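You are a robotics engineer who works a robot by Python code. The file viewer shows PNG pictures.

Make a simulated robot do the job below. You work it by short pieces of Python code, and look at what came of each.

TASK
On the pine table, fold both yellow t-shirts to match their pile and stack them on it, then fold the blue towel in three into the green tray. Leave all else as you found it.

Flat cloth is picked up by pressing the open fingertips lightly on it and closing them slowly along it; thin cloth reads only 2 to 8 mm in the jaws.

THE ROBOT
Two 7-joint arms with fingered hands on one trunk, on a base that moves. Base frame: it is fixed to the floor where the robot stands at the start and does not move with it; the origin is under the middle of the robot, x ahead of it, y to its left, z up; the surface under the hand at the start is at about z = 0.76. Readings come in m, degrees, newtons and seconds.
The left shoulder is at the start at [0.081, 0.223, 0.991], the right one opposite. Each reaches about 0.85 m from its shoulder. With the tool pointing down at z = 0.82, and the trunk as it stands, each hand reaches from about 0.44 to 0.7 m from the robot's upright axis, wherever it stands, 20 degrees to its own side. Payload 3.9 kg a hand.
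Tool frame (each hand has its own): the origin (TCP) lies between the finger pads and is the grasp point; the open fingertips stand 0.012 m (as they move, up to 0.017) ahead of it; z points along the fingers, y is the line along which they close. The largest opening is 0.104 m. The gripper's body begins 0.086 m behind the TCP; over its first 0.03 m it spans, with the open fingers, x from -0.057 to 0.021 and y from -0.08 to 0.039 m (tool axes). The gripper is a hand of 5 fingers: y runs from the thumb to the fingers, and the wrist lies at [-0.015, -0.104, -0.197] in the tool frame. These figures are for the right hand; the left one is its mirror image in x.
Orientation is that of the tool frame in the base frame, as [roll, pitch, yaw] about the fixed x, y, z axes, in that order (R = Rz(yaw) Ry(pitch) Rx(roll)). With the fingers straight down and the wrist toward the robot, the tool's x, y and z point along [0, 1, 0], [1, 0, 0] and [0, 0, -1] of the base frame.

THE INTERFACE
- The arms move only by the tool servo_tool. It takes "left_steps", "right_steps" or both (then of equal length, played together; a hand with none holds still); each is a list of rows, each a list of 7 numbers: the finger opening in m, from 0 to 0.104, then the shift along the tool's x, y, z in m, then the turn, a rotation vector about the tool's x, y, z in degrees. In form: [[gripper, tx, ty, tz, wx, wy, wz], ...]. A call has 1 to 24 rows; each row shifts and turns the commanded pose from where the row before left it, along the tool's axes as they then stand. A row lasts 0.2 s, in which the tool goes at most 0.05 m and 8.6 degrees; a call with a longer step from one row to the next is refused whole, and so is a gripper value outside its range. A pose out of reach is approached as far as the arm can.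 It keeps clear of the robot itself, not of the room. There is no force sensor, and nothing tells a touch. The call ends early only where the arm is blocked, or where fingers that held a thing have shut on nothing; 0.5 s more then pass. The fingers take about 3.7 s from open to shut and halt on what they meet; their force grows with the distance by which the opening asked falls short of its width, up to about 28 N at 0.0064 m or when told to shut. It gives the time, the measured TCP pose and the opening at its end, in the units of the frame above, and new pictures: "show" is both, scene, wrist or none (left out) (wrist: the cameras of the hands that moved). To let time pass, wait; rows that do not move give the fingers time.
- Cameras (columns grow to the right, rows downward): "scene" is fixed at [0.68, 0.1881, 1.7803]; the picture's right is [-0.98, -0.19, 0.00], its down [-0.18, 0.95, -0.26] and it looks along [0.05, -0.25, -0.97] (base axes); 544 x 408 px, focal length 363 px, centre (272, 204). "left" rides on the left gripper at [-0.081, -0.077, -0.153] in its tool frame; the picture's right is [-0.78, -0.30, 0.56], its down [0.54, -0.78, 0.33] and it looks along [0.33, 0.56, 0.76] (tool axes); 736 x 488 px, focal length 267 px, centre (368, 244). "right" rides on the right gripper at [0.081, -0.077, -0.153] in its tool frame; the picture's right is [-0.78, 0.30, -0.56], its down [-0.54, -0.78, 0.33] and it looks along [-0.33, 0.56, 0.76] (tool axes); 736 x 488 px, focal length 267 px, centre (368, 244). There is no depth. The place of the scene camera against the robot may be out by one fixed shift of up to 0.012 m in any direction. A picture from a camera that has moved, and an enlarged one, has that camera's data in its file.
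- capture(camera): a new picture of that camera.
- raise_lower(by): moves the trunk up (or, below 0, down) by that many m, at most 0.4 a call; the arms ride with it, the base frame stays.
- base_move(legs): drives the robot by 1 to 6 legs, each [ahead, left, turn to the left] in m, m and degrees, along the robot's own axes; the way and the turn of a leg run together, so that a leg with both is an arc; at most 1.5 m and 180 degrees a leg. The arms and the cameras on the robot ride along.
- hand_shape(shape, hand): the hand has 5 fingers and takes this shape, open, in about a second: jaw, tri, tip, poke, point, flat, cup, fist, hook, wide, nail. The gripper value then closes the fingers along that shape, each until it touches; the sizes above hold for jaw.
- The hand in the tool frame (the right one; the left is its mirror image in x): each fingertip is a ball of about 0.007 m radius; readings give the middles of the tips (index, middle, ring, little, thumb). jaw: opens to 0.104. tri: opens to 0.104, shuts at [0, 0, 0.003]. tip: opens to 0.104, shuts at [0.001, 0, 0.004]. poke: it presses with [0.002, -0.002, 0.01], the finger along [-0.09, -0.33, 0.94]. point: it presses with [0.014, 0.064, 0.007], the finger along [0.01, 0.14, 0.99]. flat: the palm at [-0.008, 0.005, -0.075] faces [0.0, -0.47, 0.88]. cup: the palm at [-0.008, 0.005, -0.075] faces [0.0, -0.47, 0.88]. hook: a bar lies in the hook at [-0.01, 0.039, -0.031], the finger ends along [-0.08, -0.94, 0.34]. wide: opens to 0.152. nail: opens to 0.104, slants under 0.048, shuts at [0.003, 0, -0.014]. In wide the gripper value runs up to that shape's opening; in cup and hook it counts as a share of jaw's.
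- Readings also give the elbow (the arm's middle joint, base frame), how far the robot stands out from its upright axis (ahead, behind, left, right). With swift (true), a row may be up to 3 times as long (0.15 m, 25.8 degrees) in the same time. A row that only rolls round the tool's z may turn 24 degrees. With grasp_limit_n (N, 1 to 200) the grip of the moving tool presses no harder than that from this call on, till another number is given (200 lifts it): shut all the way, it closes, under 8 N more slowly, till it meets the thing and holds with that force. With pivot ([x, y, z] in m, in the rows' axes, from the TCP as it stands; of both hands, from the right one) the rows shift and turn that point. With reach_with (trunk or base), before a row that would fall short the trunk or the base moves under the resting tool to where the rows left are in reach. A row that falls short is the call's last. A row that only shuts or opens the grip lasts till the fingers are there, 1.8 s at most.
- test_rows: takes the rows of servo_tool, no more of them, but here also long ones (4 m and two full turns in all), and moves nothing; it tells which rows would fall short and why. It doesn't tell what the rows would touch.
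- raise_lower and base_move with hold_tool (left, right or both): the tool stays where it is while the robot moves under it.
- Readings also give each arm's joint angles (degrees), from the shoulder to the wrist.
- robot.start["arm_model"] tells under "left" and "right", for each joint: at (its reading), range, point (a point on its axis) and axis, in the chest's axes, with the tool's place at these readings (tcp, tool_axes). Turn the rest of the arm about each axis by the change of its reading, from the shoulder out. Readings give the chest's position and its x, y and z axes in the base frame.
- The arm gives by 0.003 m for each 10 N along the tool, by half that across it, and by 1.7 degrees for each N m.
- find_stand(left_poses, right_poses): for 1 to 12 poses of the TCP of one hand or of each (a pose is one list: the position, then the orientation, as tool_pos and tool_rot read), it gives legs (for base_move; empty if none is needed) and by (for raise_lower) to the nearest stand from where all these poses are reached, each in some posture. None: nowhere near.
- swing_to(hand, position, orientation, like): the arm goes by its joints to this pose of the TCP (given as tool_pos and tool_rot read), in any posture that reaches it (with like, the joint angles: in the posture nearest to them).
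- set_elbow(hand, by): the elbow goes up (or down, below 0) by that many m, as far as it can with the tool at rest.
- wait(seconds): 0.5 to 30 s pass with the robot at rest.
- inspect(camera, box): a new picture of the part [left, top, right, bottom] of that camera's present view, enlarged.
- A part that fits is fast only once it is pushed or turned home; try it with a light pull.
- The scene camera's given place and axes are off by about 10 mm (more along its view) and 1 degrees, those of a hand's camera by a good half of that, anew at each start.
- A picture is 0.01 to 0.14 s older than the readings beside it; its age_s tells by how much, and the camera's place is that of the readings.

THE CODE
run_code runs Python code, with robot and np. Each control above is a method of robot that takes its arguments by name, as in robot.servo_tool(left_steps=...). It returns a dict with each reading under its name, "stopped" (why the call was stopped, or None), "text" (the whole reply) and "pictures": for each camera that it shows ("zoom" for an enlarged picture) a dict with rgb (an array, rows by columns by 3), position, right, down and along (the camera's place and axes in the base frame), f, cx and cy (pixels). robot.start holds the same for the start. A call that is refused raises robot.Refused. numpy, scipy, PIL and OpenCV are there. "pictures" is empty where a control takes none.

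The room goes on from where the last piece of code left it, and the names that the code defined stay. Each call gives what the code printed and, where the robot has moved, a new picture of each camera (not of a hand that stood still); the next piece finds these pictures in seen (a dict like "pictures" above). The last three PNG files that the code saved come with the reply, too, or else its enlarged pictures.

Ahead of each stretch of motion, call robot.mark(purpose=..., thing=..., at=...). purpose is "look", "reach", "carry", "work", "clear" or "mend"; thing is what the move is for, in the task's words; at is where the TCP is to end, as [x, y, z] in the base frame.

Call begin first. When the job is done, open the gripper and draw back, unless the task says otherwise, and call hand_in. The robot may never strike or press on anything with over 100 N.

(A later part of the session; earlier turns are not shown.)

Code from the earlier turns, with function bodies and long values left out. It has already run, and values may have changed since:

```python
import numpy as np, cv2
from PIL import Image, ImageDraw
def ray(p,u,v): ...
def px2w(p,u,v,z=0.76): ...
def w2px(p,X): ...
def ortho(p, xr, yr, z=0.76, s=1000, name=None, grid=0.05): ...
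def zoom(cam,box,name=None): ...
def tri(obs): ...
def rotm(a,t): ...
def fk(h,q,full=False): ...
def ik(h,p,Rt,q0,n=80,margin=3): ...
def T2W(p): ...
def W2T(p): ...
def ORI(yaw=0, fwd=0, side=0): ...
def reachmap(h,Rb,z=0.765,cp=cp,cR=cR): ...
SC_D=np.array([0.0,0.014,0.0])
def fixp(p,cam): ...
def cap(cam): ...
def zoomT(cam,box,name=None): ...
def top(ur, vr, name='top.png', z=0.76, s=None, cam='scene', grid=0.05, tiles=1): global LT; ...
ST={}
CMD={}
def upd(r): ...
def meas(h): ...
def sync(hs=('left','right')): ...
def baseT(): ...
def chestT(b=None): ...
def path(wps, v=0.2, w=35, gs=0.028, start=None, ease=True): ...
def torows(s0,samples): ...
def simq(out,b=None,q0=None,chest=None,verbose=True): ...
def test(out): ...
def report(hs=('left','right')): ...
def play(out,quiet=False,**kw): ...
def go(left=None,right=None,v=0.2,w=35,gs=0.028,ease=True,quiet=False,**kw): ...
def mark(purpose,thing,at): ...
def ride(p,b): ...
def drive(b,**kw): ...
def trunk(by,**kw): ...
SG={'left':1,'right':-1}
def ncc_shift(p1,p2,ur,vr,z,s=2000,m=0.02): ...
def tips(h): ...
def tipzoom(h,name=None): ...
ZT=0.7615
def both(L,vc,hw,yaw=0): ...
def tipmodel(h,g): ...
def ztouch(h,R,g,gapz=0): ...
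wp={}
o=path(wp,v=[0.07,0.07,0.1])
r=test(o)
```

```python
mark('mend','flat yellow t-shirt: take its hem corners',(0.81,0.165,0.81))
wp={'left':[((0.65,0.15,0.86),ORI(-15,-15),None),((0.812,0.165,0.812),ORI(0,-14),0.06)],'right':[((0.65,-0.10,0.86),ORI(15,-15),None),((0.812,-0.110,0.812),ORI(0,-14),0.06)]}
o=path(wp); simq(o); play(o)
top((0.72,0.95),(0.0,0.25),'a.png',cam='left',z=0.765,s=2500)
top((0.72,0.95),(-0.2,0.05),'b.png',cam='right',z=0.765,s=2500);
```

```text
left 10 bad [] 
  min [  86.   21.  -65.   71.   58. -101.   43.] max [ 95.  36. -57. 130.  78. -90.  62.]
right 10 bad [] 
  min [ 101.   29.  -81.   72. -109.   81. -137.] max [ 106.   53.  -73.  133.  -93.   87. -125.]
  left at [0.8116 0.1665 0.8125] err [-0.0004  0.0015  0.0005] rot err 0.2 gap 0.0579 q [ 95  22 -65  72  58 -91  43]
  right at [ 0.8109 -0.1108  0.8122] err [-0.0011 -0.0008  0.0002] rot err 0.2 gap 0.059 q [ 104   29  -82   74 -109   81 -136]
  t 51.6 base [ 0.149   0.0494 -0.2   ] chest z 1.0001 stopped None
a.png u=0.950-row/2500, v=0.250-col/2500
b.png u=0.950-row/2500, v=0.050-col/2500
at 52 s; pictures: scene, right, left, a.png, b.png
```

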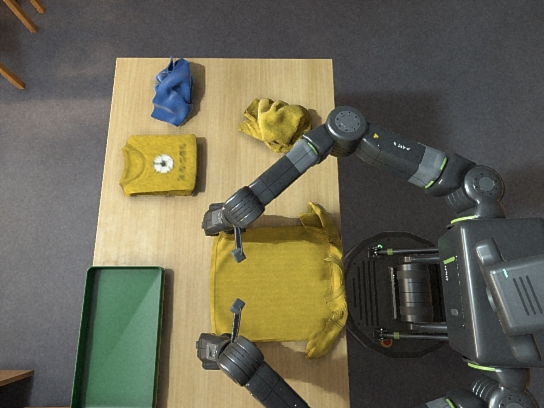

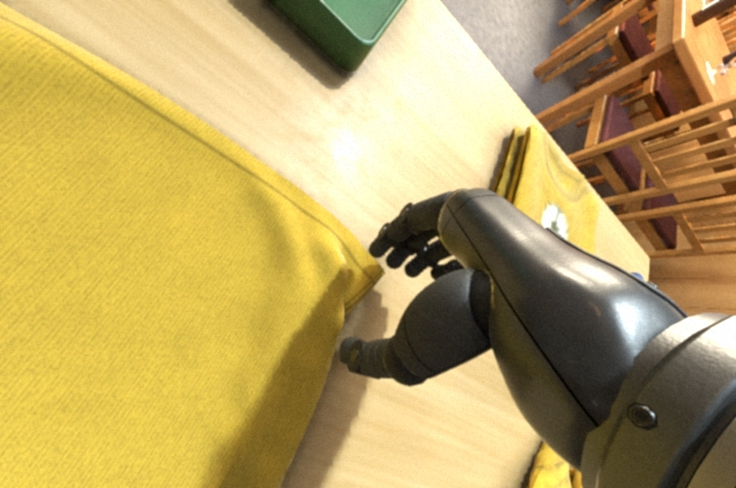

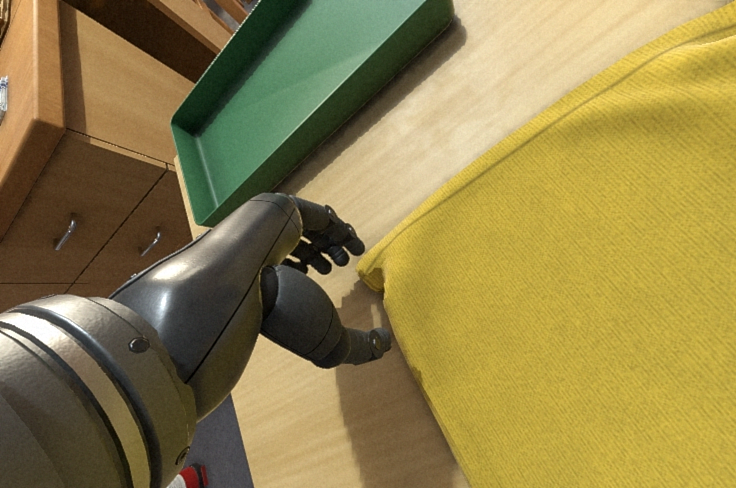

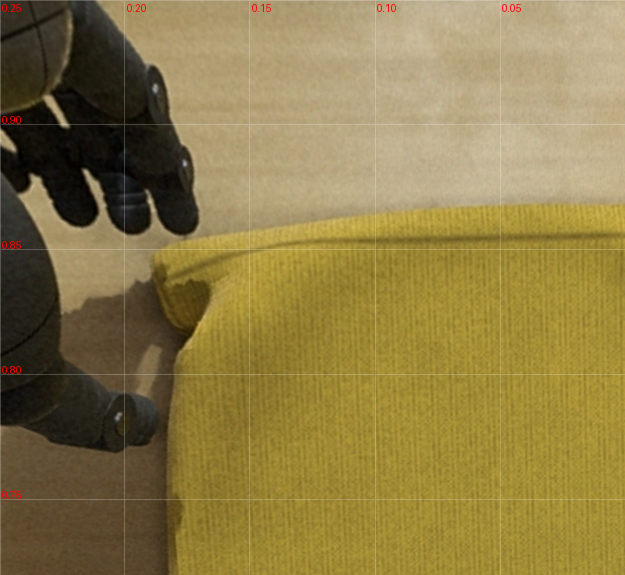

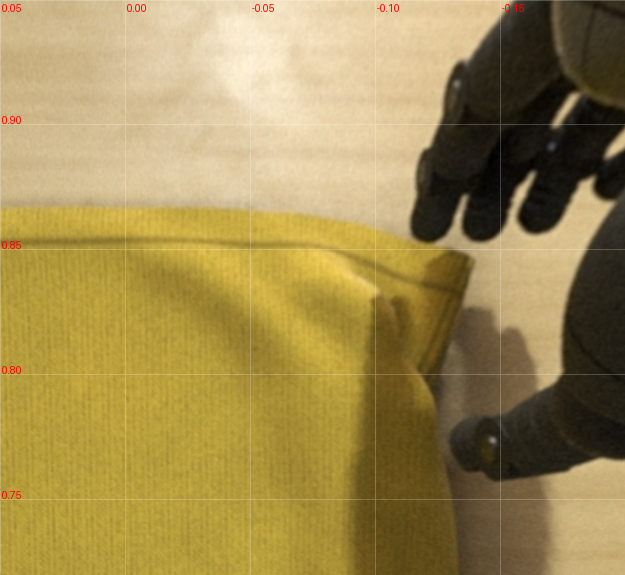

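```python
for h in SG:
    p=tipzoom(h); I=Image.fromarray(p['rgb']); d=ImageDraw.Draw(I)
    for X in tips(h):
        u,v=w2px(p,X); r=p['f']*0.007/np.linalg.norm(X-p['position']); d.ellipse([u-r,v-r,u+r,v+r],outline=(255,0,0))
    I.save(h+'_z.png')
```

```text
at 52 s; pictures: left_z.png, right_z.png
```

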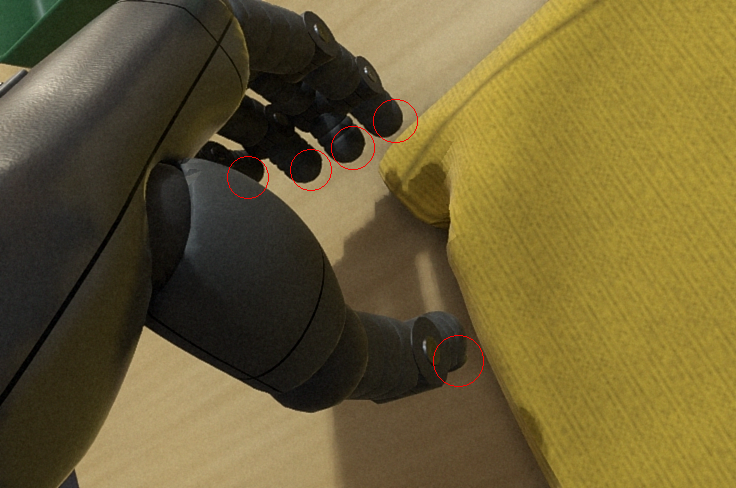

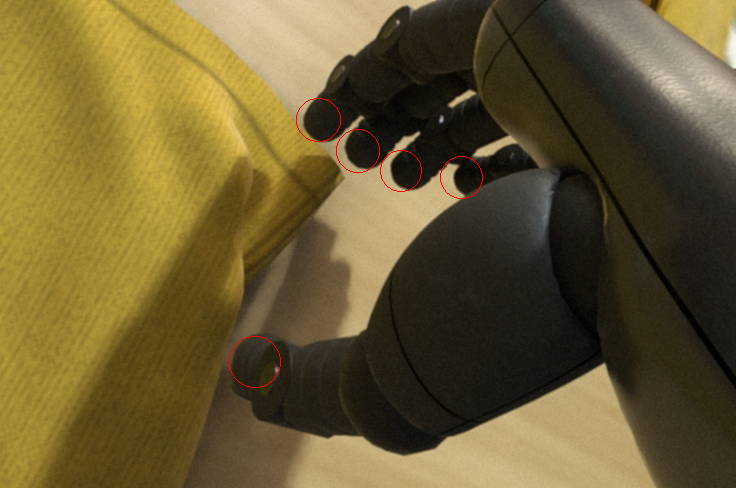

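```python
SC_D=SC_D+T2W([-0.005,-0.003,0]); 
_fixp=fixp
def fixp(p,cam):
    q=_fixp(p,cam)
    if cam=='left': q['position']=q['position']+meas('left')[1]@np.array([-0.003,0,0])
    return q
CAM={'scene':cap('scene')}
def tcp_for(h,R,g,uv,which='fingers',gapz=0):
    t=tipmodel(h,g)@R.T; o={'fingers':t[:2].mean(0),'thumb':t[4],'mid':np.zeros(3)}[which]
    return np.array([uv[0]-o[0],uv[1]-o[1],ztouch(h,R,g,gapz)])
wp={}
for h,v0,s in(('left',0.163,1),('right',-0.113,-1)):
    Ra=ORI(0,-14);Rb=ORI(0,-10)
    a=tcp_for(h,Ra,0.06,(0.843,v0),gapz=0.001)
    wp[h]=[(a+[0,0,0.012],Ra,None),(a,Ra,None),(a+[0.004,0,0],Ra,None),(tcp_for(h,Rb,0.06,(0.885,v0+s*0.004),gapz=0.001),Rb,None)]
o=path(wp,v=[0.08,0.04,0.02,0.06]); simq(o); play(o)
top((0.72,0.95),(0.0,0.25),'a.png',cam='left',z=0.765,s=2500)
top((0.72,0.95),(-0.2,0.05),'b.png',cam='right',z=0.765,s=2500);
```

```text
left 8 bad [] 
  min [ 92.  19. -66.  64.  54. -90.  40.] max [ 94.  22. -65.  73.  57. -82.  45.]
right 8 bad [] 
  min [ 101.   26.  -83.   66. -112.   73. -139.] max [ 103.   30.  -82.   74. -109.   80. -135.]
  left at [0.8489 0.1657 0.7806] err [0.0001 0.0012 0.0004] rot err 0.2 gap 0.0594 q [ 93  20 -67  65  54 -82  41]
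  right at [ 0.8482 -0.1149  0.7806] err [-0.0006 -0.0004  0.0004] rot err 0.2 gap 0.059 q [ 101   27  -83   67 -112   73 -138]
  t 53.7 base [ 0.149   0.0494 -0.2   ] chest z 1.0004 stopped None
a.png u=0.950-row/2500, v=0.250-col/2500
b.png u=0.950-row/2500, v=0.050-col/2500
at 54 s; pictures: scene, right, left, a.png, b.png
```

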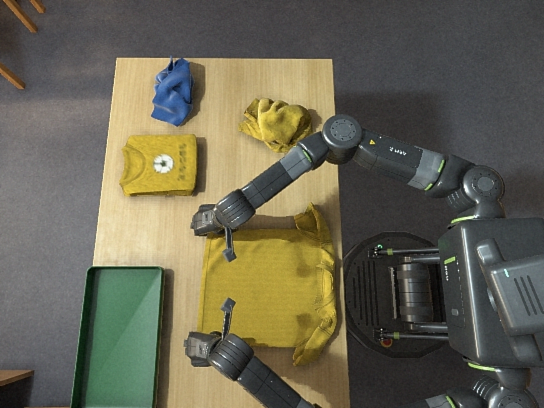

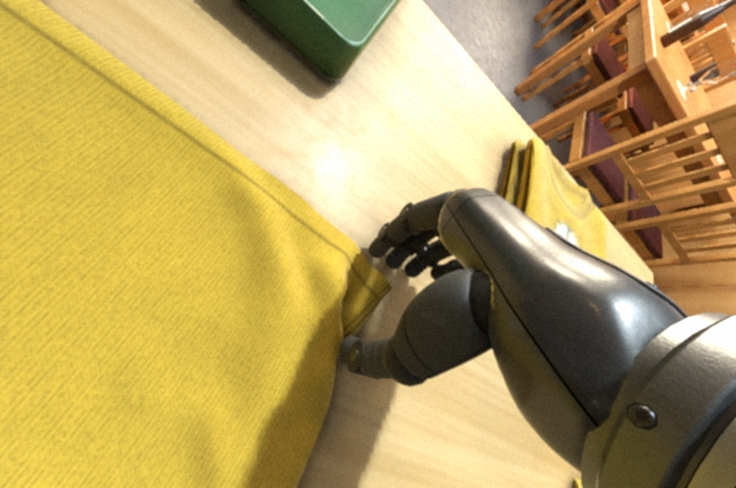

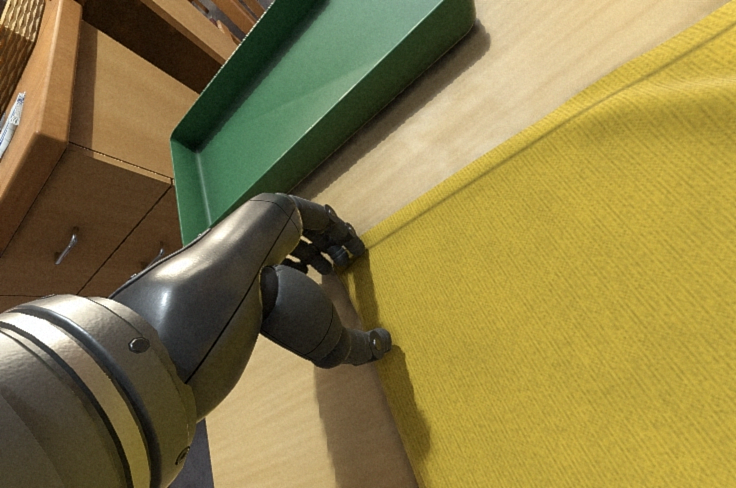

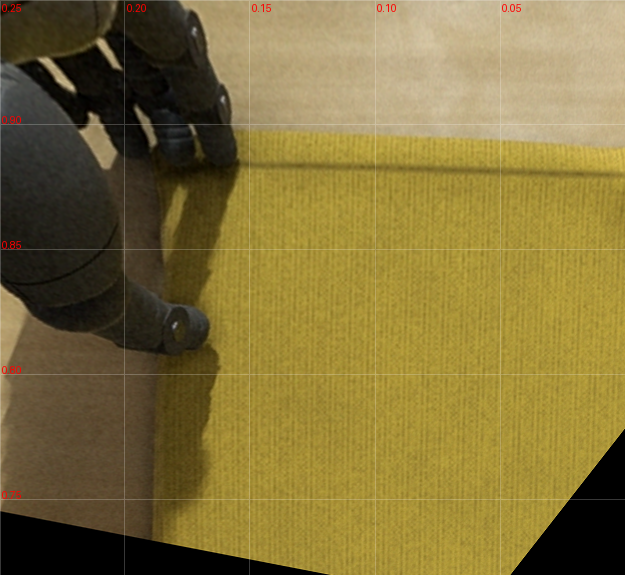

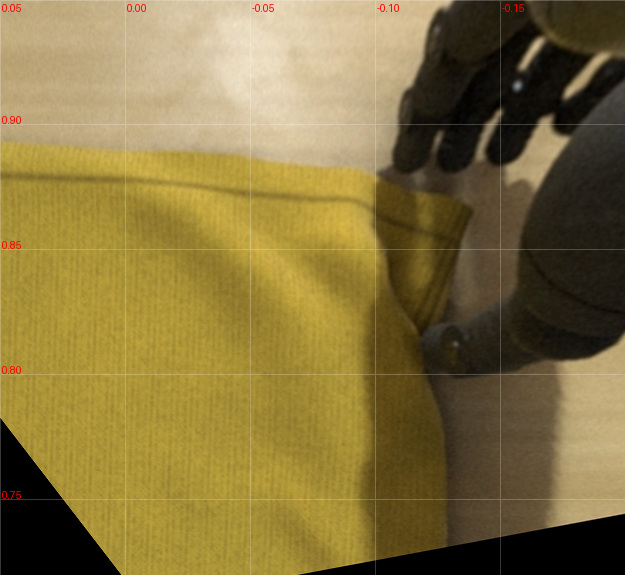

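```python
h='right';Rb=ORI(0,-10)
a=tcp_for(h,Rb,0.06,(0.861,-0.112),gapz=-0.0015)
pl=CMD['left'][0]-[0,0,0.0015]
go(right=[(CMD[h][0]+[-0.003,0,0.010],None,None),(a+[0,0,0.012],None,None),(a,None,None),(a+[0.003,-0.001,0],None,None),(a+[0.027,-0.014,0],None,None)],left=[(pl,None,None)]*5,v=[0.06,0.08,0.04,0.02,0.05])
top((0.72,0.95),(-0.2,0.05),'b.png',cam='right',z=0.765,s=2500);
```

```text
left at [0.8488 0.1653 0.78  ] err [0.0001 0.0008 0.0013] rot err 0.4 gap 0.0595 q [ 93  19 -67  65  54 -81  41]
  right at [ 0.8512 -0.123   0.7794] err [-0.0006  0.0005  0.0017] rot err 0.2 gap 0.0594 q [ 101   27  -83   66 -112   72 -140]
  t 56.1 base [ 0.149   0.0494 -0.1   ] chest z 1.0005 stopped None
b.png u=0.950-row/2500, v=0.050-col/2500
at 56 s; pictures: scene, right, b.png
```

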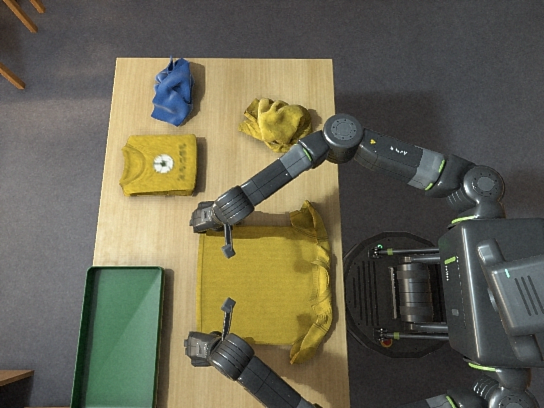

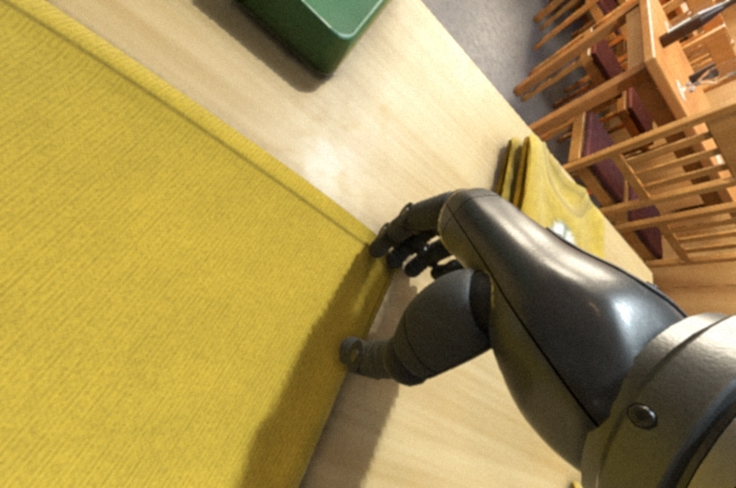

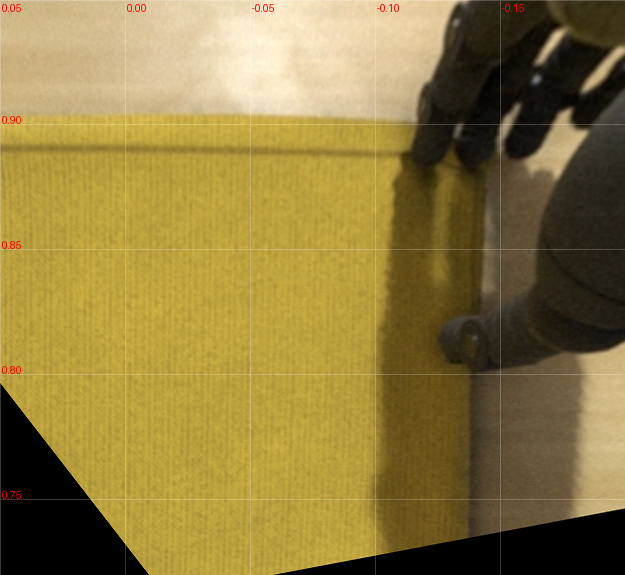

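```python
top((0.48,0.75),(-0.26,0.28),'a.png',z=0.77,tiles=2);
```

```text
a.png u=0.750-row/2037, v=0.280-col/2037
at 56 s; pictures: a.png
```

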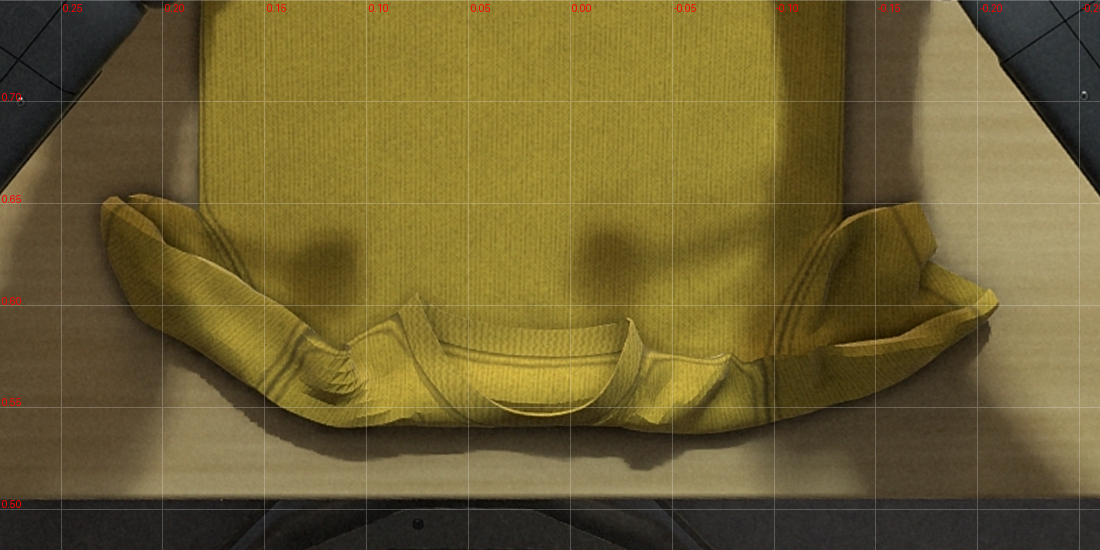

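```python
mark('mend','flat yellow t-shirt: pinch its hem corners',(0.85,0.165,0.772))
wp={}
for h in SG:
    f=tips(h)[:2].mean(0); R=ORI(0,0)
    wp[h]=[(tcp_for(h,R,0.056,f[:2],gapz=-0.002),R,0.056)]
go(**wp,w=20)
def pinch(hs,n=12,gs=0.022):
    go(**{h:[(None,None,0.0)] for h in hs},gs=gs,ease=False,grasp_limit_n=n)
    for h in hs: print(np.array(ST[h+'_fingertips'])[[0,1,4]].round(4).tolist())
pinch(SG)
tipzoom('left');tipzoom('right');
```

```text
left at [0.8489 0.1654 0.7736] err [0.0001 0.0002 0.0028] rot err 0.4 gap 0.055 q [ 89  24 -68  77  45 -76  48]
  right at [ 0.8502 -0.1237  0.7731] err [-0.0005 -0.0002  0.0023] rot err 0.3 gap 0.0552 q [  99   33  -84   78 -123   66 -130]
  t 57.4 base [ 0.1491  0.0494 -0.1   ] chest z 1.0006 stopped None
  left at [0.8484 0.1656 0.7733] err [-0.0004  0.0004  0.0025] rot err 0.4 gap 0.011 q [ 89  24 -68  77  45 -76  48]
  right at [ 0.85   -0.1241  0.7722] err [-0.0007 -0.0006  0.0014] rot err 0.2 gap 0.0131 q [  99   33  -84   78 -123   66 -130]
  t 61.6 base [ 0.149   0.0494 -0.2   ] chest z 1.0006 stopped None
[[-0.0067, 0.0114, 0.0024], [0.0115, 0.0118, 0.0028], [-0.0013, -0.0058, 0.001]]
[[0.0062, 0.0105, 0.0032], [-0.0111, 0.0122, 0.0032], [0.0023, -0.0035, 0.0001]]
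at 62 s; pictures: scene, right, left, left_z.png, right_z.png
```

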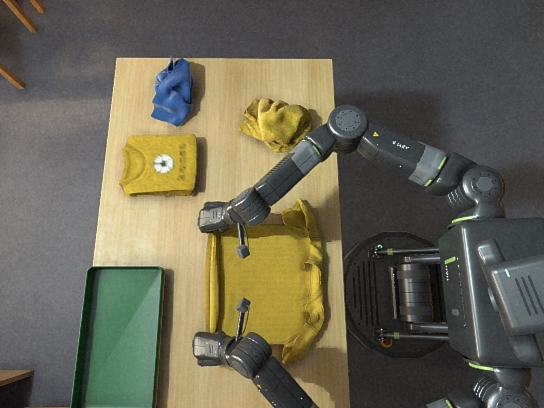

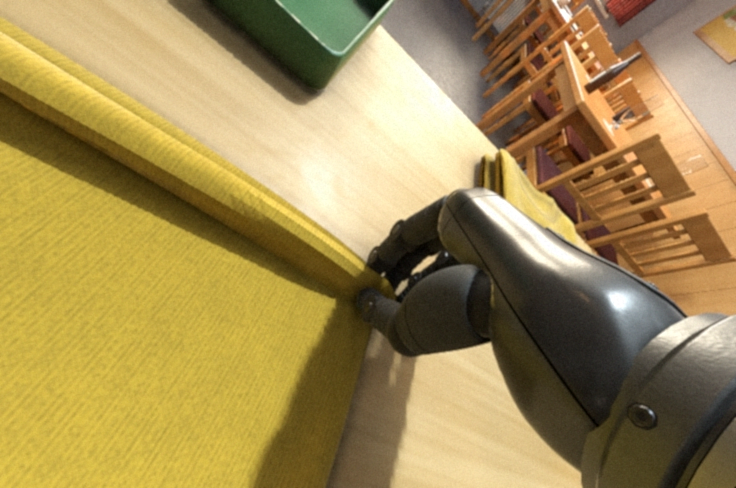

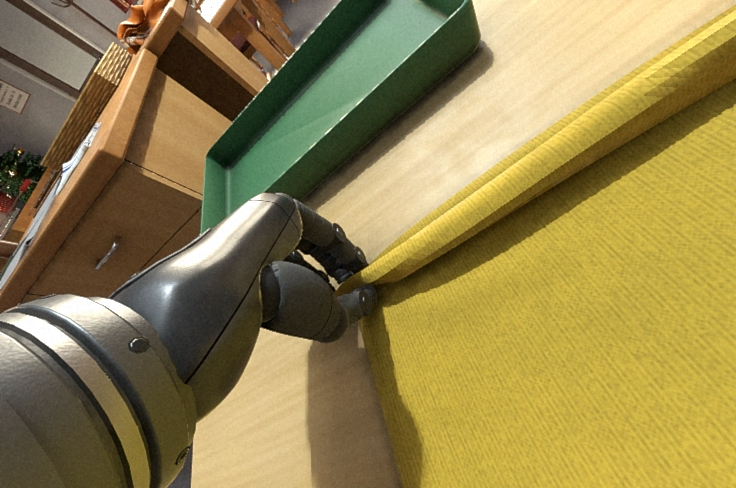

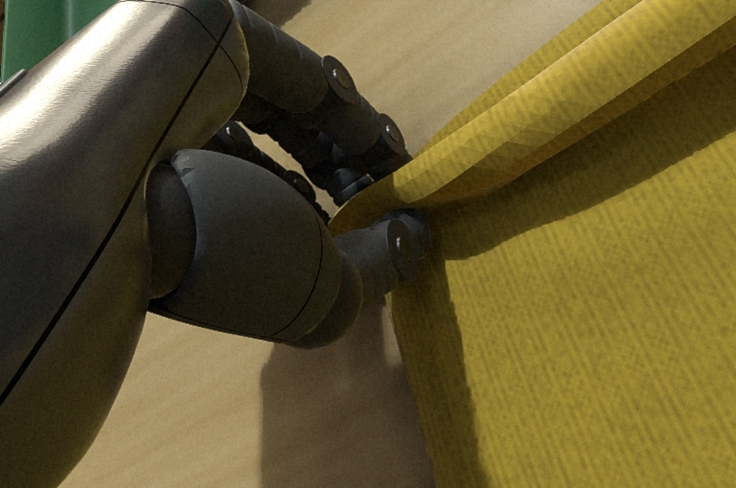

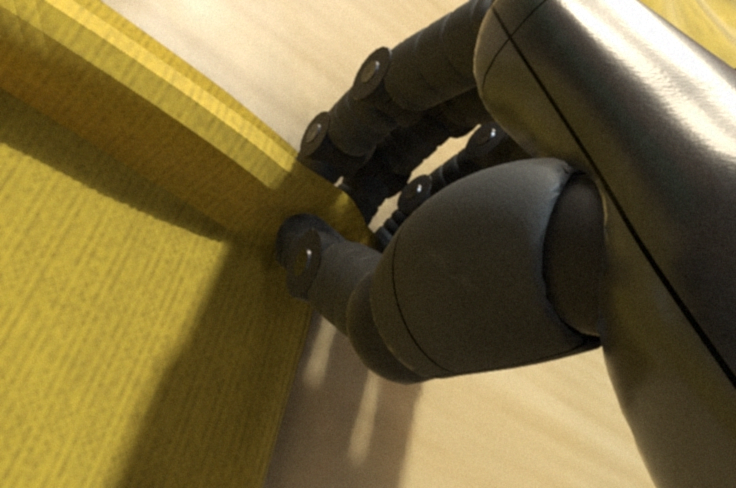

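```python
mark('mend','flat yellow t-shirt: let it hang by the hem',(0.63,0.165,1.21))
wp=both([(0.845,0.81,0,None),(0.79,0.93,5,None),(0.70,1.08,20,None),(0.63,1.21,35,None)],0.021,0.146)
o=path(wp,v=[0.1,0.18,0.18,0.15]); simq(o); r=test(o)
if 'every row' in r['text']: play(o)
zoom('scene',[230,190,400,380],'a.png');
```

```text
left 17 bad [] 
  min [  90.   24.  -68.   76.   45. -112.   48.] max [132.  31. -51. 112.  57. -76.  61.]
right 17 bad [] 
  min [  99.   33.  -84.   77. -122.   66. -131.] max [ 141.   46.  -63.  114. -112.   99. -118.]
every row is in reach
left fingertips at the last pose, as now bent (base frame): [[0.598, 0.278, 1.214], [0.596, 0.295, 1.215], [0.589, 0.31, 1.214], [0.58, 0.323, 1.226], [0.583, 0.279, 1.206]]
right fingertips at the last pose, as now bent (base frame): [[0.651, 0.002, 1.214], [0.655, -0.015, 1.215], [0.654, -0.032, 1.215], [0.651, -0.048, 1.226], [0.638, -0.005, 1.208]]
  left at [0.6283 0.1678 1.2107] err [-0.0017  0.0008  0.0007] rot err 0.2 gap 0.0091 q [ 144   36  -66  111   67 -102   67]
  right at [ 0.6286 -0.1253  1.21  ] err [-0.0014 -0.0003  0.    ] rot err 0.1 gap 0.0106 q [ 141   44  -63  113 -112  100 -119]
  t 66.3 base [ 0.149   0.0494 -0.2   ] chest z 0.9994 stopped None
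at 66 s; pictures: scene, right, left, a.png
```

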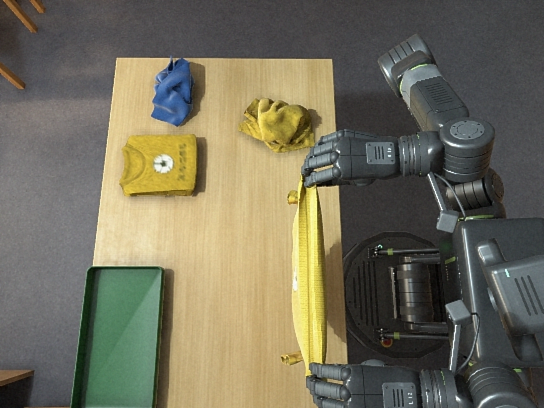

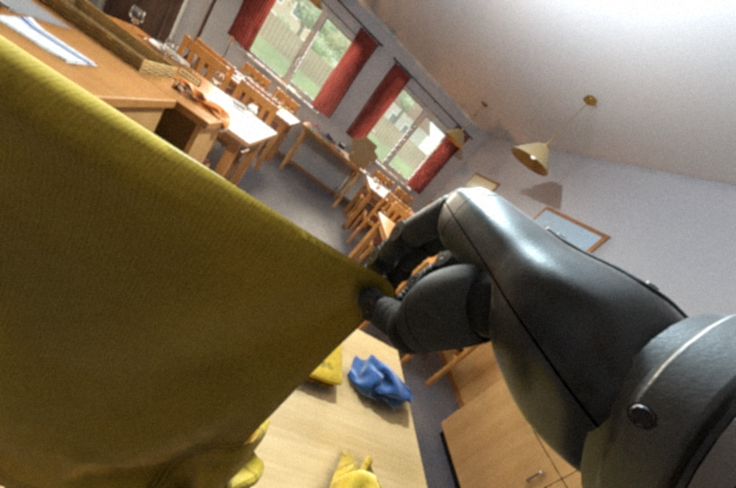

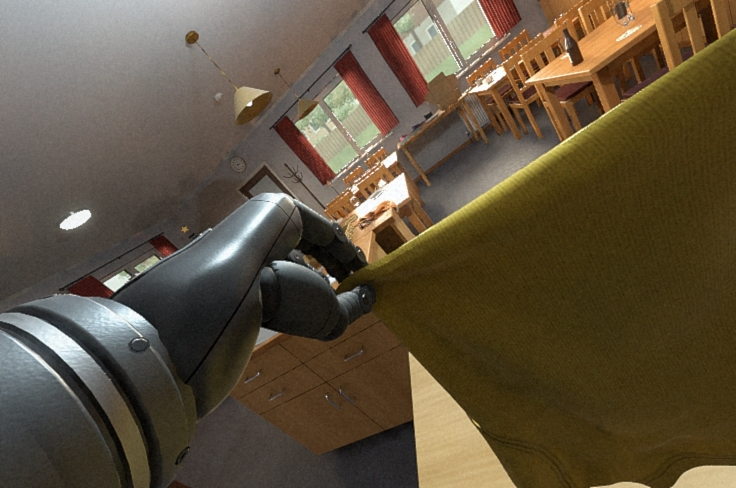

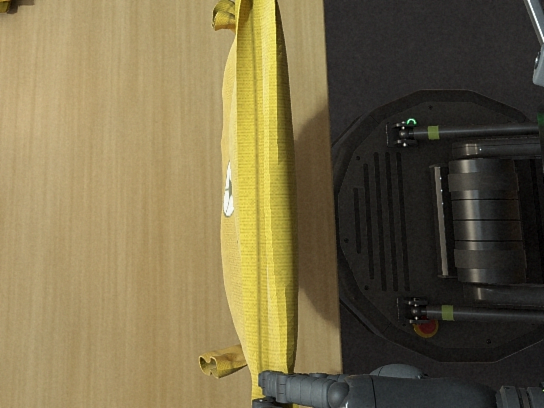

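```python
mark('work','flat yellow t-shirt: lay it face down',(0.70,0.165,0.93))
drive((-0.005,0.045,0))
print(CMD['left'][0],CMD['right'][0])
wp=both([(0.485,1.13,25,None),(0.52,1.07,15,None),(0.61,1.005,5,None),(0.70,0.93,0,None)],0.02,0.146)
o=path(wp,v=0.15); simq(o); r=test(o)
if 'every row' in r['text']: play(o)
zoom('scene',[230,190,420,380],'a.png');
```

```text
base [-0.0046  0.0492  0.    ] None
[0.4729 0.1643 1.2116] [ 0.4737 -0.1284  1.2114]
left 14 bad [] 
  min [ 114.   23.  -81.   68.   67. -102.   45.] max [143.  39. -67. 116.  70. -79.  71.]
right 14 bad [] 
  min [ 113.   29.  -78.   70. -113.   79. -139.] max [ 140.   46.  -63.  117. -109.  100. -115.]
every row is in reach
left fingertips at the last pose, as now bent (base frame): [[0.672, 0.289, 0.926], [0.667, 0.306, 0.927], [0.659, 0.322, 0.928], [0.659, 0.336, 0.941], [0.654, 0.29, 0.928]]
right fingertips at the last pose, as now bent (base frame): [[0.722, 0.014, 0.926], [0.726, -0.002, 0.926], [0.726, -0.02, 0.928], [0.729, -0.034, 0.941], [0.708, 0.006, 0.929]]
  left at [0.7008 0.1658 0.9296] err [ 0.0008 -0.0002 -0.0004] rot err 0.2 gap 0.0062 q [115  24 -80  69  67 -80  46]
  right at [ 0.7002 -0.1262  0.9296] err [ 0.0002 -0.0002 -0.0004] rot err 0.2 gap 0.0066 q [ 113   29  -78   72 -113   80 -139]
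  t 72.0 base [-0.0047  0.0492  0.    ] chest z 0.999 stopped None
at 72 s; pictures: scene, right, left, a.png
```

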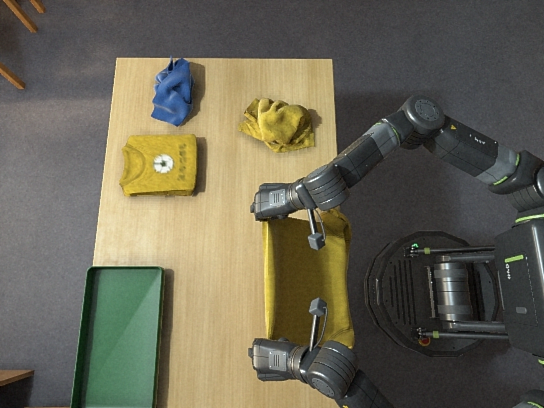

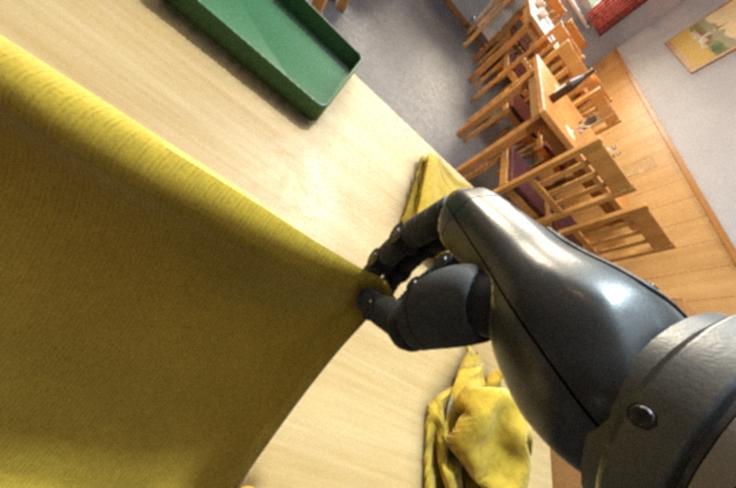

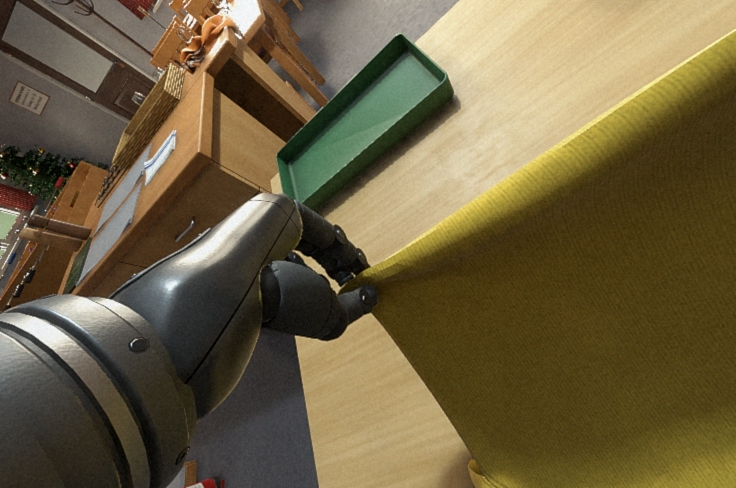

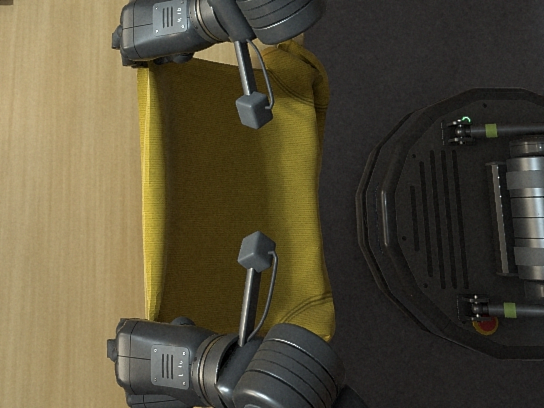

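```python
mark('work','flat yellow t-shirt: lay it face down',(0.93,0.165,0.80))
go(**both([(0.735,0.86,0,None),(0.745,0.80,0,None)],0.02,0.145),v=0.13)
drive((0.185,0.049,0)); report()
top((0.48,1.03),(-0.30,0.34),'a.png',z=0.765,tiles=2);
```

```text
left at [0.7462 0.1645 0.7997] err [ 0.0012 -0.0005 -0.0003] rot err 0.2 gap 0.0062 q [103  19 -84  59  61 -65  44]
  right at [ 0.7456 -0.1256  0.7994] err [ 0.0006 -0.0006 -0.0006] rot err 0.2 gap 0.0066 q [ 102   25  -82   62 -119   65 -140]
  t 74.0 base [-0.0046  0.0492  0.    ] chest z 0.9989 stopped None
base [0.1863 0.0453 0.1   ] None
  left at [0.9399 0.165  0.7999] err [0. 0. 0.] rot err 0.0 gap 0.0062 q [103  19 -84  59  61 -66  44]
  right at [ 0.9395 -0.1249  0.7993] err [0. 0. 0.] rot err 0.0 gap 0.0066 q [ 102   25  -82   62 -119   65 -140]
  t 76.5 base [0.1863 0.0453 0.1   ] chest z 0.9989 stopped None
a.png u=1.030-row/1719, v=0.340-col/1719
at 77 s; pictures: scene, right, left, a.png
```

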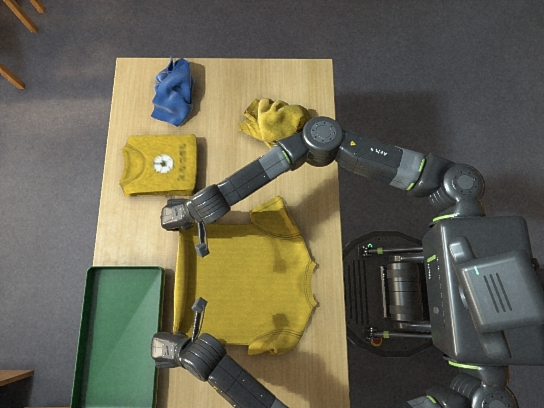

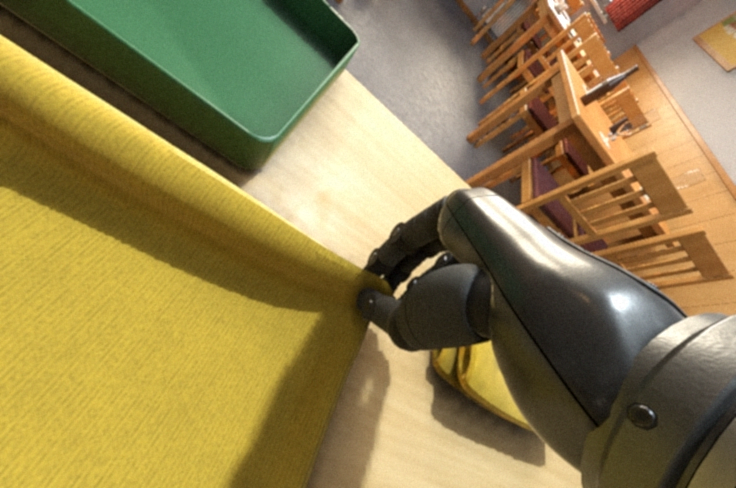

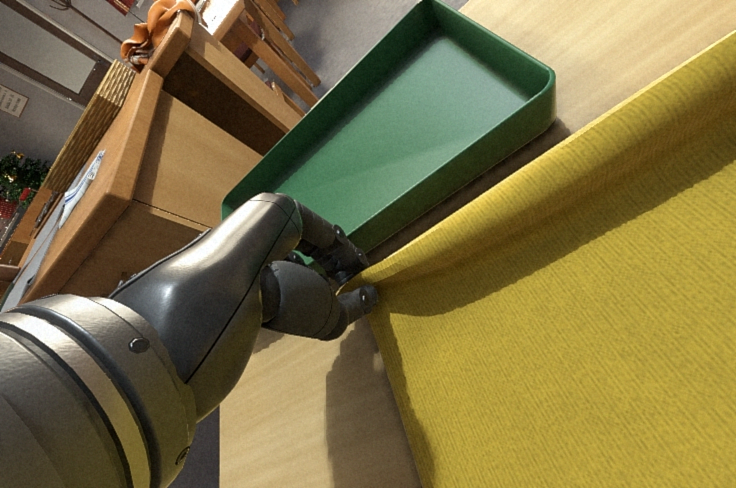

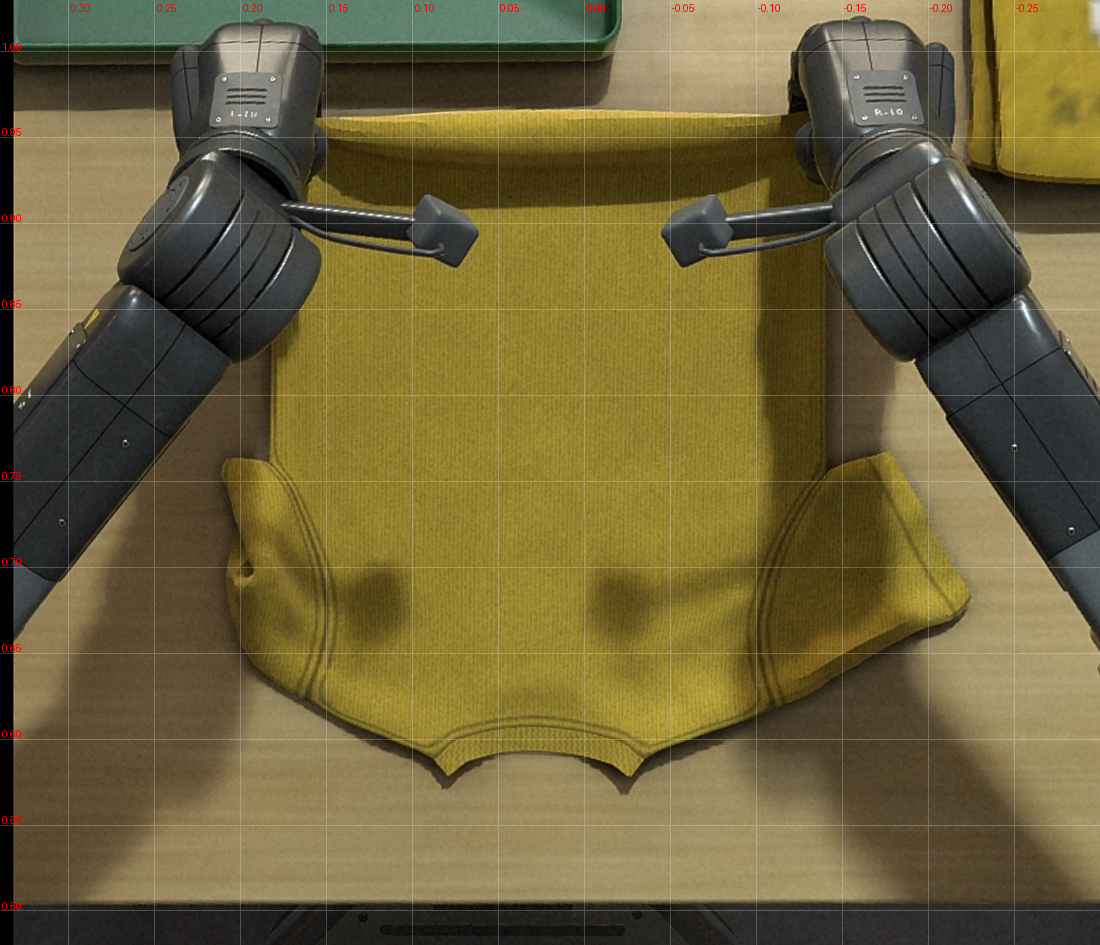

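```python
def segd(a,b,c,d,n=12):
    t=np.linspace(0,1,n)[:,None]; A=a+(b-a)*t; B=c+(d-c)*t
    return np.linalg.norm(A[:,None]-B[None],axis=2).min()
def caps(h,q,c,R):
    p,Rt,pts,ax=fk(h,q,True); s=1 if h=='right' else -1
    W=lambda x:R@x+c; Tl=lambda x:W(p+Rt@np.array([s*x[0],x[1],x[2]]))
    return {'upper':(W(pts[1]),W(pts[3]),0.055),'fore':(W(pts[3]),W(pts[5]),0.045),'wrist':(W(pts[5]),W(pts[6]),0.055),
     'palm':(W(pts[6]),Tl([-0.017,0.0,-0.07]),0.045),'fing':(Tl([-0.017,0.01,-0.06]),Tl([-0.012,0.005,-0.02]),0.035),'cam':(W(pts[6]),Tl([0.081,-0.077,-0.153]),0.022)}
def simc(out,b=None,start=None,q0=None,chest=None):
    c,R=chest or chestT(b); start=start or CMD; n=len(next(iter(out.values())))
    q={h:np.array((q0 or {}).get(h,ST[h+'_joint angles'])) for h in SG}; worst=(9,); bad={h:[] for h in SG}; Q={h:[] for h in SG}; low=(9,)
    for i in range(n):
        C={}
        for h in SG:
            p,Rr,g=out[h][i] if h in out else start[h]
            q[h],e=ik(h,R.T@(p-c),R.T@Rr,q[h]); Q[h].append(q[h])
            if e>0.002: bad[h].append((i,float(round(e,3))))
            C[h]=caps(h,q[h],c,R)
            for k in('fore','wrist','cam'):
                a,b_,r=C[h][k]; z=min(a[2],b_[2])-r
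                if z<low[0]: low=(round(z,3),h,k,i)
        for k1,(a,b_,r1) in C['left'].items():
            for k2,(c_,d,r2) in C['right'].items():
                x=segd(a,b_,c_,d)-r1-r2
                if x<worst[0]: worst=(round(x,3),k1,k2,i)
    print('n',n,'clear',worst,'low',low)
    for h in SG: print('  ',h,'bad',bad[h],'min',np.min(Q[h],0).round(0),'max',np.max(Q[h],0).round(0))
    return q
for b in [None,(0.2,0.12,0),(0.22,0.2,-15)]:
  for yaw in (30,45):
    st={'left':(np.array([0.89,0.165,0.775]),ORI(0),0),'right':(np.array([0.63,0.185,0.775]),ORI(yaw),0)}
    o=path({'left':[((0.89,0.165,0.776),None,None),((0.89,0.12,0.83),None,None),((0.89,0.06,0.79),None,None)],'right':[((0.63,0.185,0.776),None,None),((0.63,0.12,0.85),None,None),((0.63,0.04,0.79),None,None)]},start=st)
    print(b,yaw); simc(o,b)
```

```text
None 30
n 7 clear (np.float64(0.072), 'fore', 'palm', 2) low (np.float64(0.876), 'left', 'wrist', 0)
   left bad [] min [101.  11. -87.  67.  56. -74.  55.] max [106.  27. -85.  76.  59. -68.  60.]
   right bad [] min [  98.    4.  -88.  107. -130.   81. -112.] max [ 105.   30.  -79.  128. -120.   87. -105.]
None 45
n 7 clear (np.float64(0.069), 'fore', 'palm', 2) low (np.float64(0.876), 'left', 'wrist', 0)
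   left bad [] min [101.  11. -87.  67.  56. -74.  55.] max [106.  27. -85.  76.  59. -68.  60.]
   right bad [] min [  97.    7.  -87.  107. -126.   71. -131.] max [ 105.   34.  -79.  126. -114.   77. -122.]
(0.2, 0.12, 0) 30
n 7 clear (np.float64(0.08), 'fore', 'palm', 2) low (np.float64(0.876), 'left', 'wrist', 0)
   left bad [] min [102.   1. -88.  60.  55. -76.  61.] max [106.  18. -86.  75.  58. -71.  64.]
   right bad [] min [  96.   16.  -87.  121. -130.   77. -118.] max [ 105.   46.  -78.  136. -117.   86. -105.]
(0.2, 0.12, 0) 45
n 7 clear (np.float64(0.076), 'fore', 'palm', 2) low (np.float64(0.876), 'left', 'wrist', 0)
   left bad [] min [102.   1. -88.  60.  55. -76.  61.] max [106.  18. -86.  75.  58. -71.  64.]
   right bad [] min [  96.   20.  -86.  121. -126.   67. -138.] max [ 104.   49.  -77.  133. -111.   76. -122.]
(0.22, 0.2, -15) 30
n 7 clear (np.float64(0.085), 'wrist', 'palm', 2) low (np.float64(0.876), 'left', 'wrist', 0)
   left bad [] min [102.  13. -88.  73.  52. -85.  75.] max [107.  31. -86.  90.  55. -80.  77.]
   right bad [] min [  96.   15.  -87.  122. -128.   69. -135.] max [ 104.   43.  -78.  130. -113.   79. -116.]
(0.22, 0.2, -15) 45
n 7 clear (np.float64(0.082), 'wrist', 'palm', 3) low (np.float64(0.876), 'left', 'wrist', 0)
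   left bad [] min [102.  13. -88.  73.  52. -85.  75.] max [107.  31. -86.  90.  55. -80.  77.]
   right bad [] min [  96.   18.  -86.  120. -121.   62. -157.] max [ 104.   44.  -77.  126. -104.   70. -135.]
at 77 s; pictures: none, as the robot has not moved
```

```python
mark('work','flat yellow t-shirt: lay the hem down',(0.94,-0.125,0.772))
go(left=[((0.94,0.165,0.778),None,None)],right=[((0.942,-0.124,0.7715),None,None)],v=0.08,quiet=True)
go(right=[((0.918,-0.124,0.7715),None,0.055)],ease=False,quiet=True)
mark('work','flat yellow t-shirt: draw it clear of the tray',(0.57,0.022,0.776))
R=ORI(20,-5); a=tcp_for('right',R,0.05,(0.645,0.025),gapz=-0.001)
o=path({'right':[((0.90,-0.12,0.81),None,None),((0.75,-0.03,0.84),ORI(12,-3),0.05),(a+[0.003,0,0.02],R,None),(a,R,None)]},v=[0.12,0.2,0.18,0.05]); simc(o); play(o,quiet=True)
go(right=[(a+[-0.053,0,0],None,None)],left=[((0.887,0.165,0.778),None,None)],v=0.08)
top((0.48,1.03),(-0.30,0.34),'a.png',z=0.765,tiles=2);
```

```text
n 14 clear (np.float64(0.085), 'cam', 'cam', 0) low (np.float64(0.876), 'left', 'wrist', 0)
   left bad [] min [101.  19. -85.  58.  60. -63.  45.] max [101.  19. -85.  58.  60. -63.  45.]
   right bad [] min [  98.   29.  -86.   69. -125.   66. -135.] max [ 105.   34.  -80.  130. -117.   87. -102.]
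  left at [0.8881 0.1648 0.7774] err [ 0.0011 -0.0002 -0.0006] rot err 0.0 gap 0.0064 q [101  27 -86  77  56 -68  55]
  right at [0.561  0.016  0.7759] err [-0.0001 -0.0002  0.0011] rot err 0.3 gap 0.0502 q [  98   30  -86  140 -126   93  -92]
  t 85.6 base [0.1863 0.0453 0.1   ] chest z 0.999 stopped None
a.png u=1.030-row/1719, v=0.340-col/1719
at 86 s; pictures: scene, right, left, a.png
```

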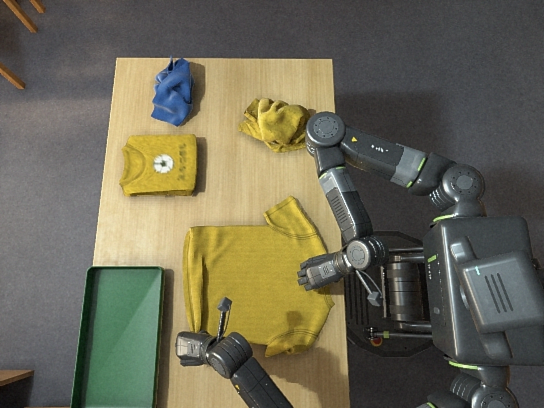

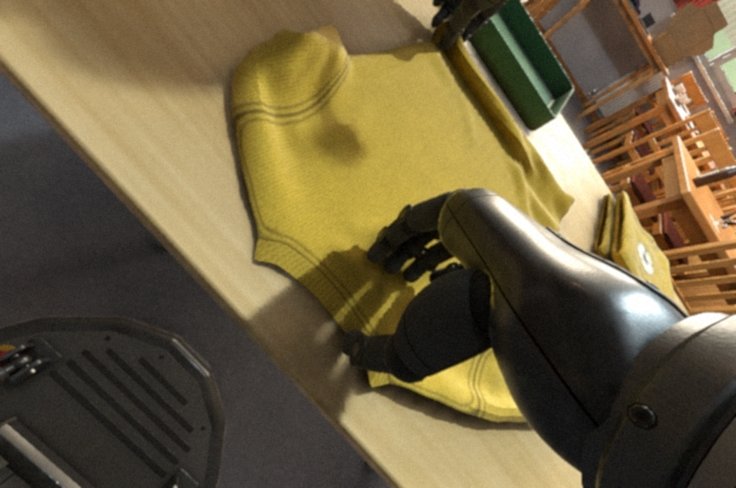

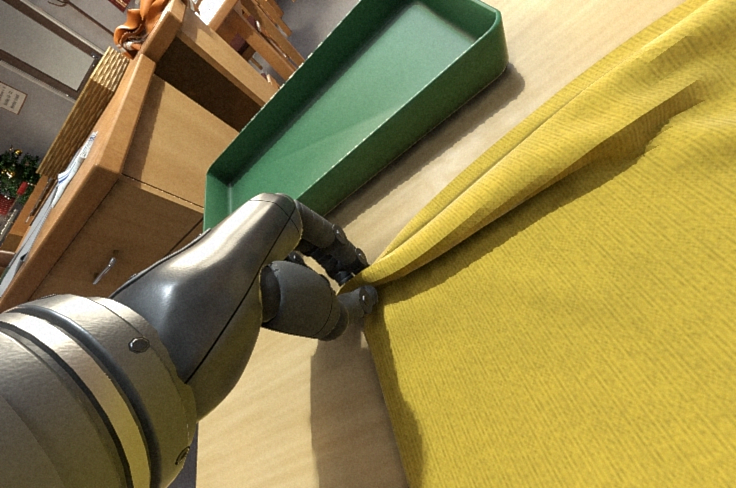

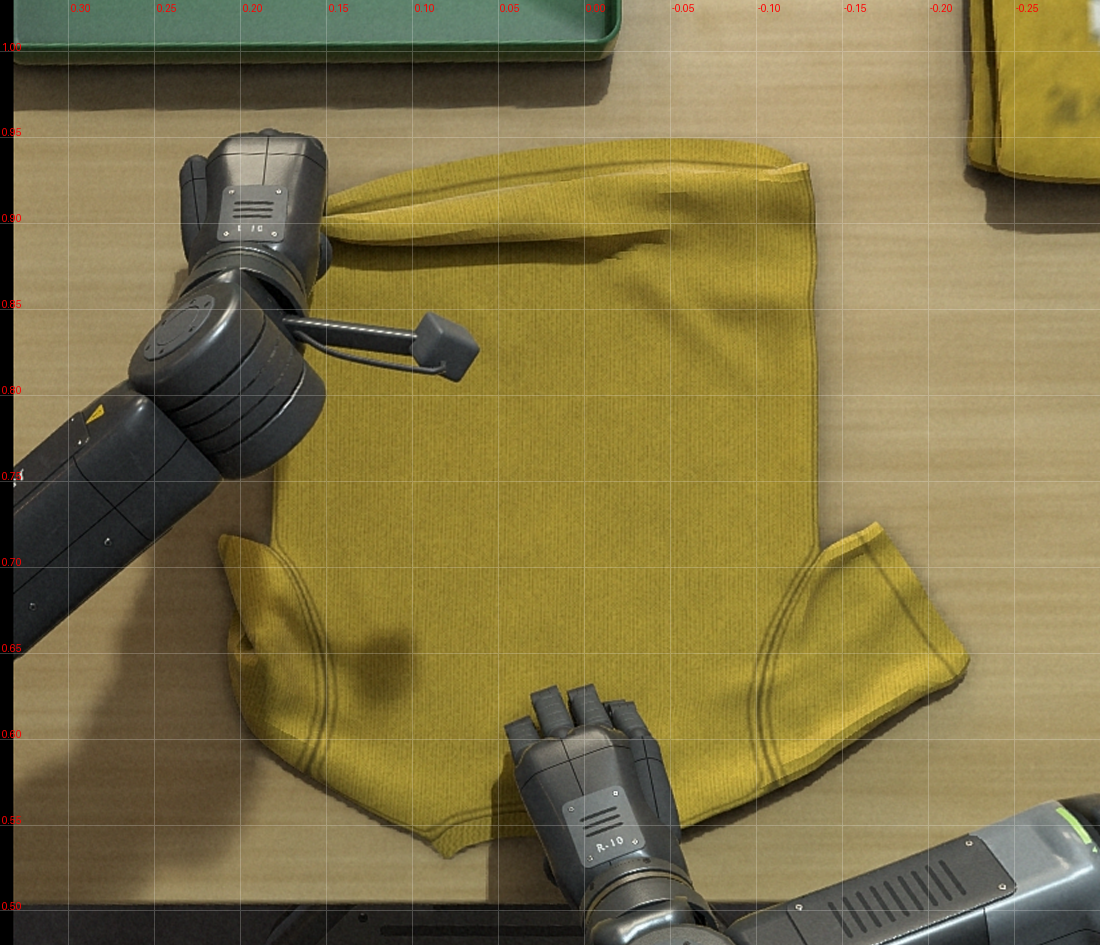

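```python
mark('work','flat yellow t-shirt: smooth the hem corner',(0.93,0.163,0.775))
h='left'
go(left=[((0.887,0.165,0.7705),None,None)],v=0.05,quiet=True)
Ra=ORI(0,-4);Rb=ORI(0,-9)
go(left=[(tcp_for(h,Ra,0.02,(0.912,0.167),gapz=-0.002),Ra,0.02),(tcp_for(h,Rb,0.044,(0.945,0.168),gapz=-0.002),Rb,0.044),(tcp_for(h,Rb,0.044,(0.960,0.168),gapz=-0.0015),Rb,0.044)],v=0.05)
top((0.80,1.0),(0.0,0.25),'a.png',cam='left',z=0.765,s=2500)
top((0.48,1.03),(-0.30,0.34),'b.png',z=0.765,tiles=2);
```

```text
left at [0.9323 0.1649 0.7784] err [ 0.0008 -0.0006  0.0025] rot err 0.6 gap 0.0438 q [102  15 -82  48  68 -69  36]
  t 88.9 base [0.1863 0.0453 0.1   ] chest z 0.9991 stopped None
a.png u=1.000-row/2500, v=0.250-col/2500
b.png u=1.030-row/1719, v=0.340-col/1719
at 89 s; pictures: scene, left, a.png, b.png
```

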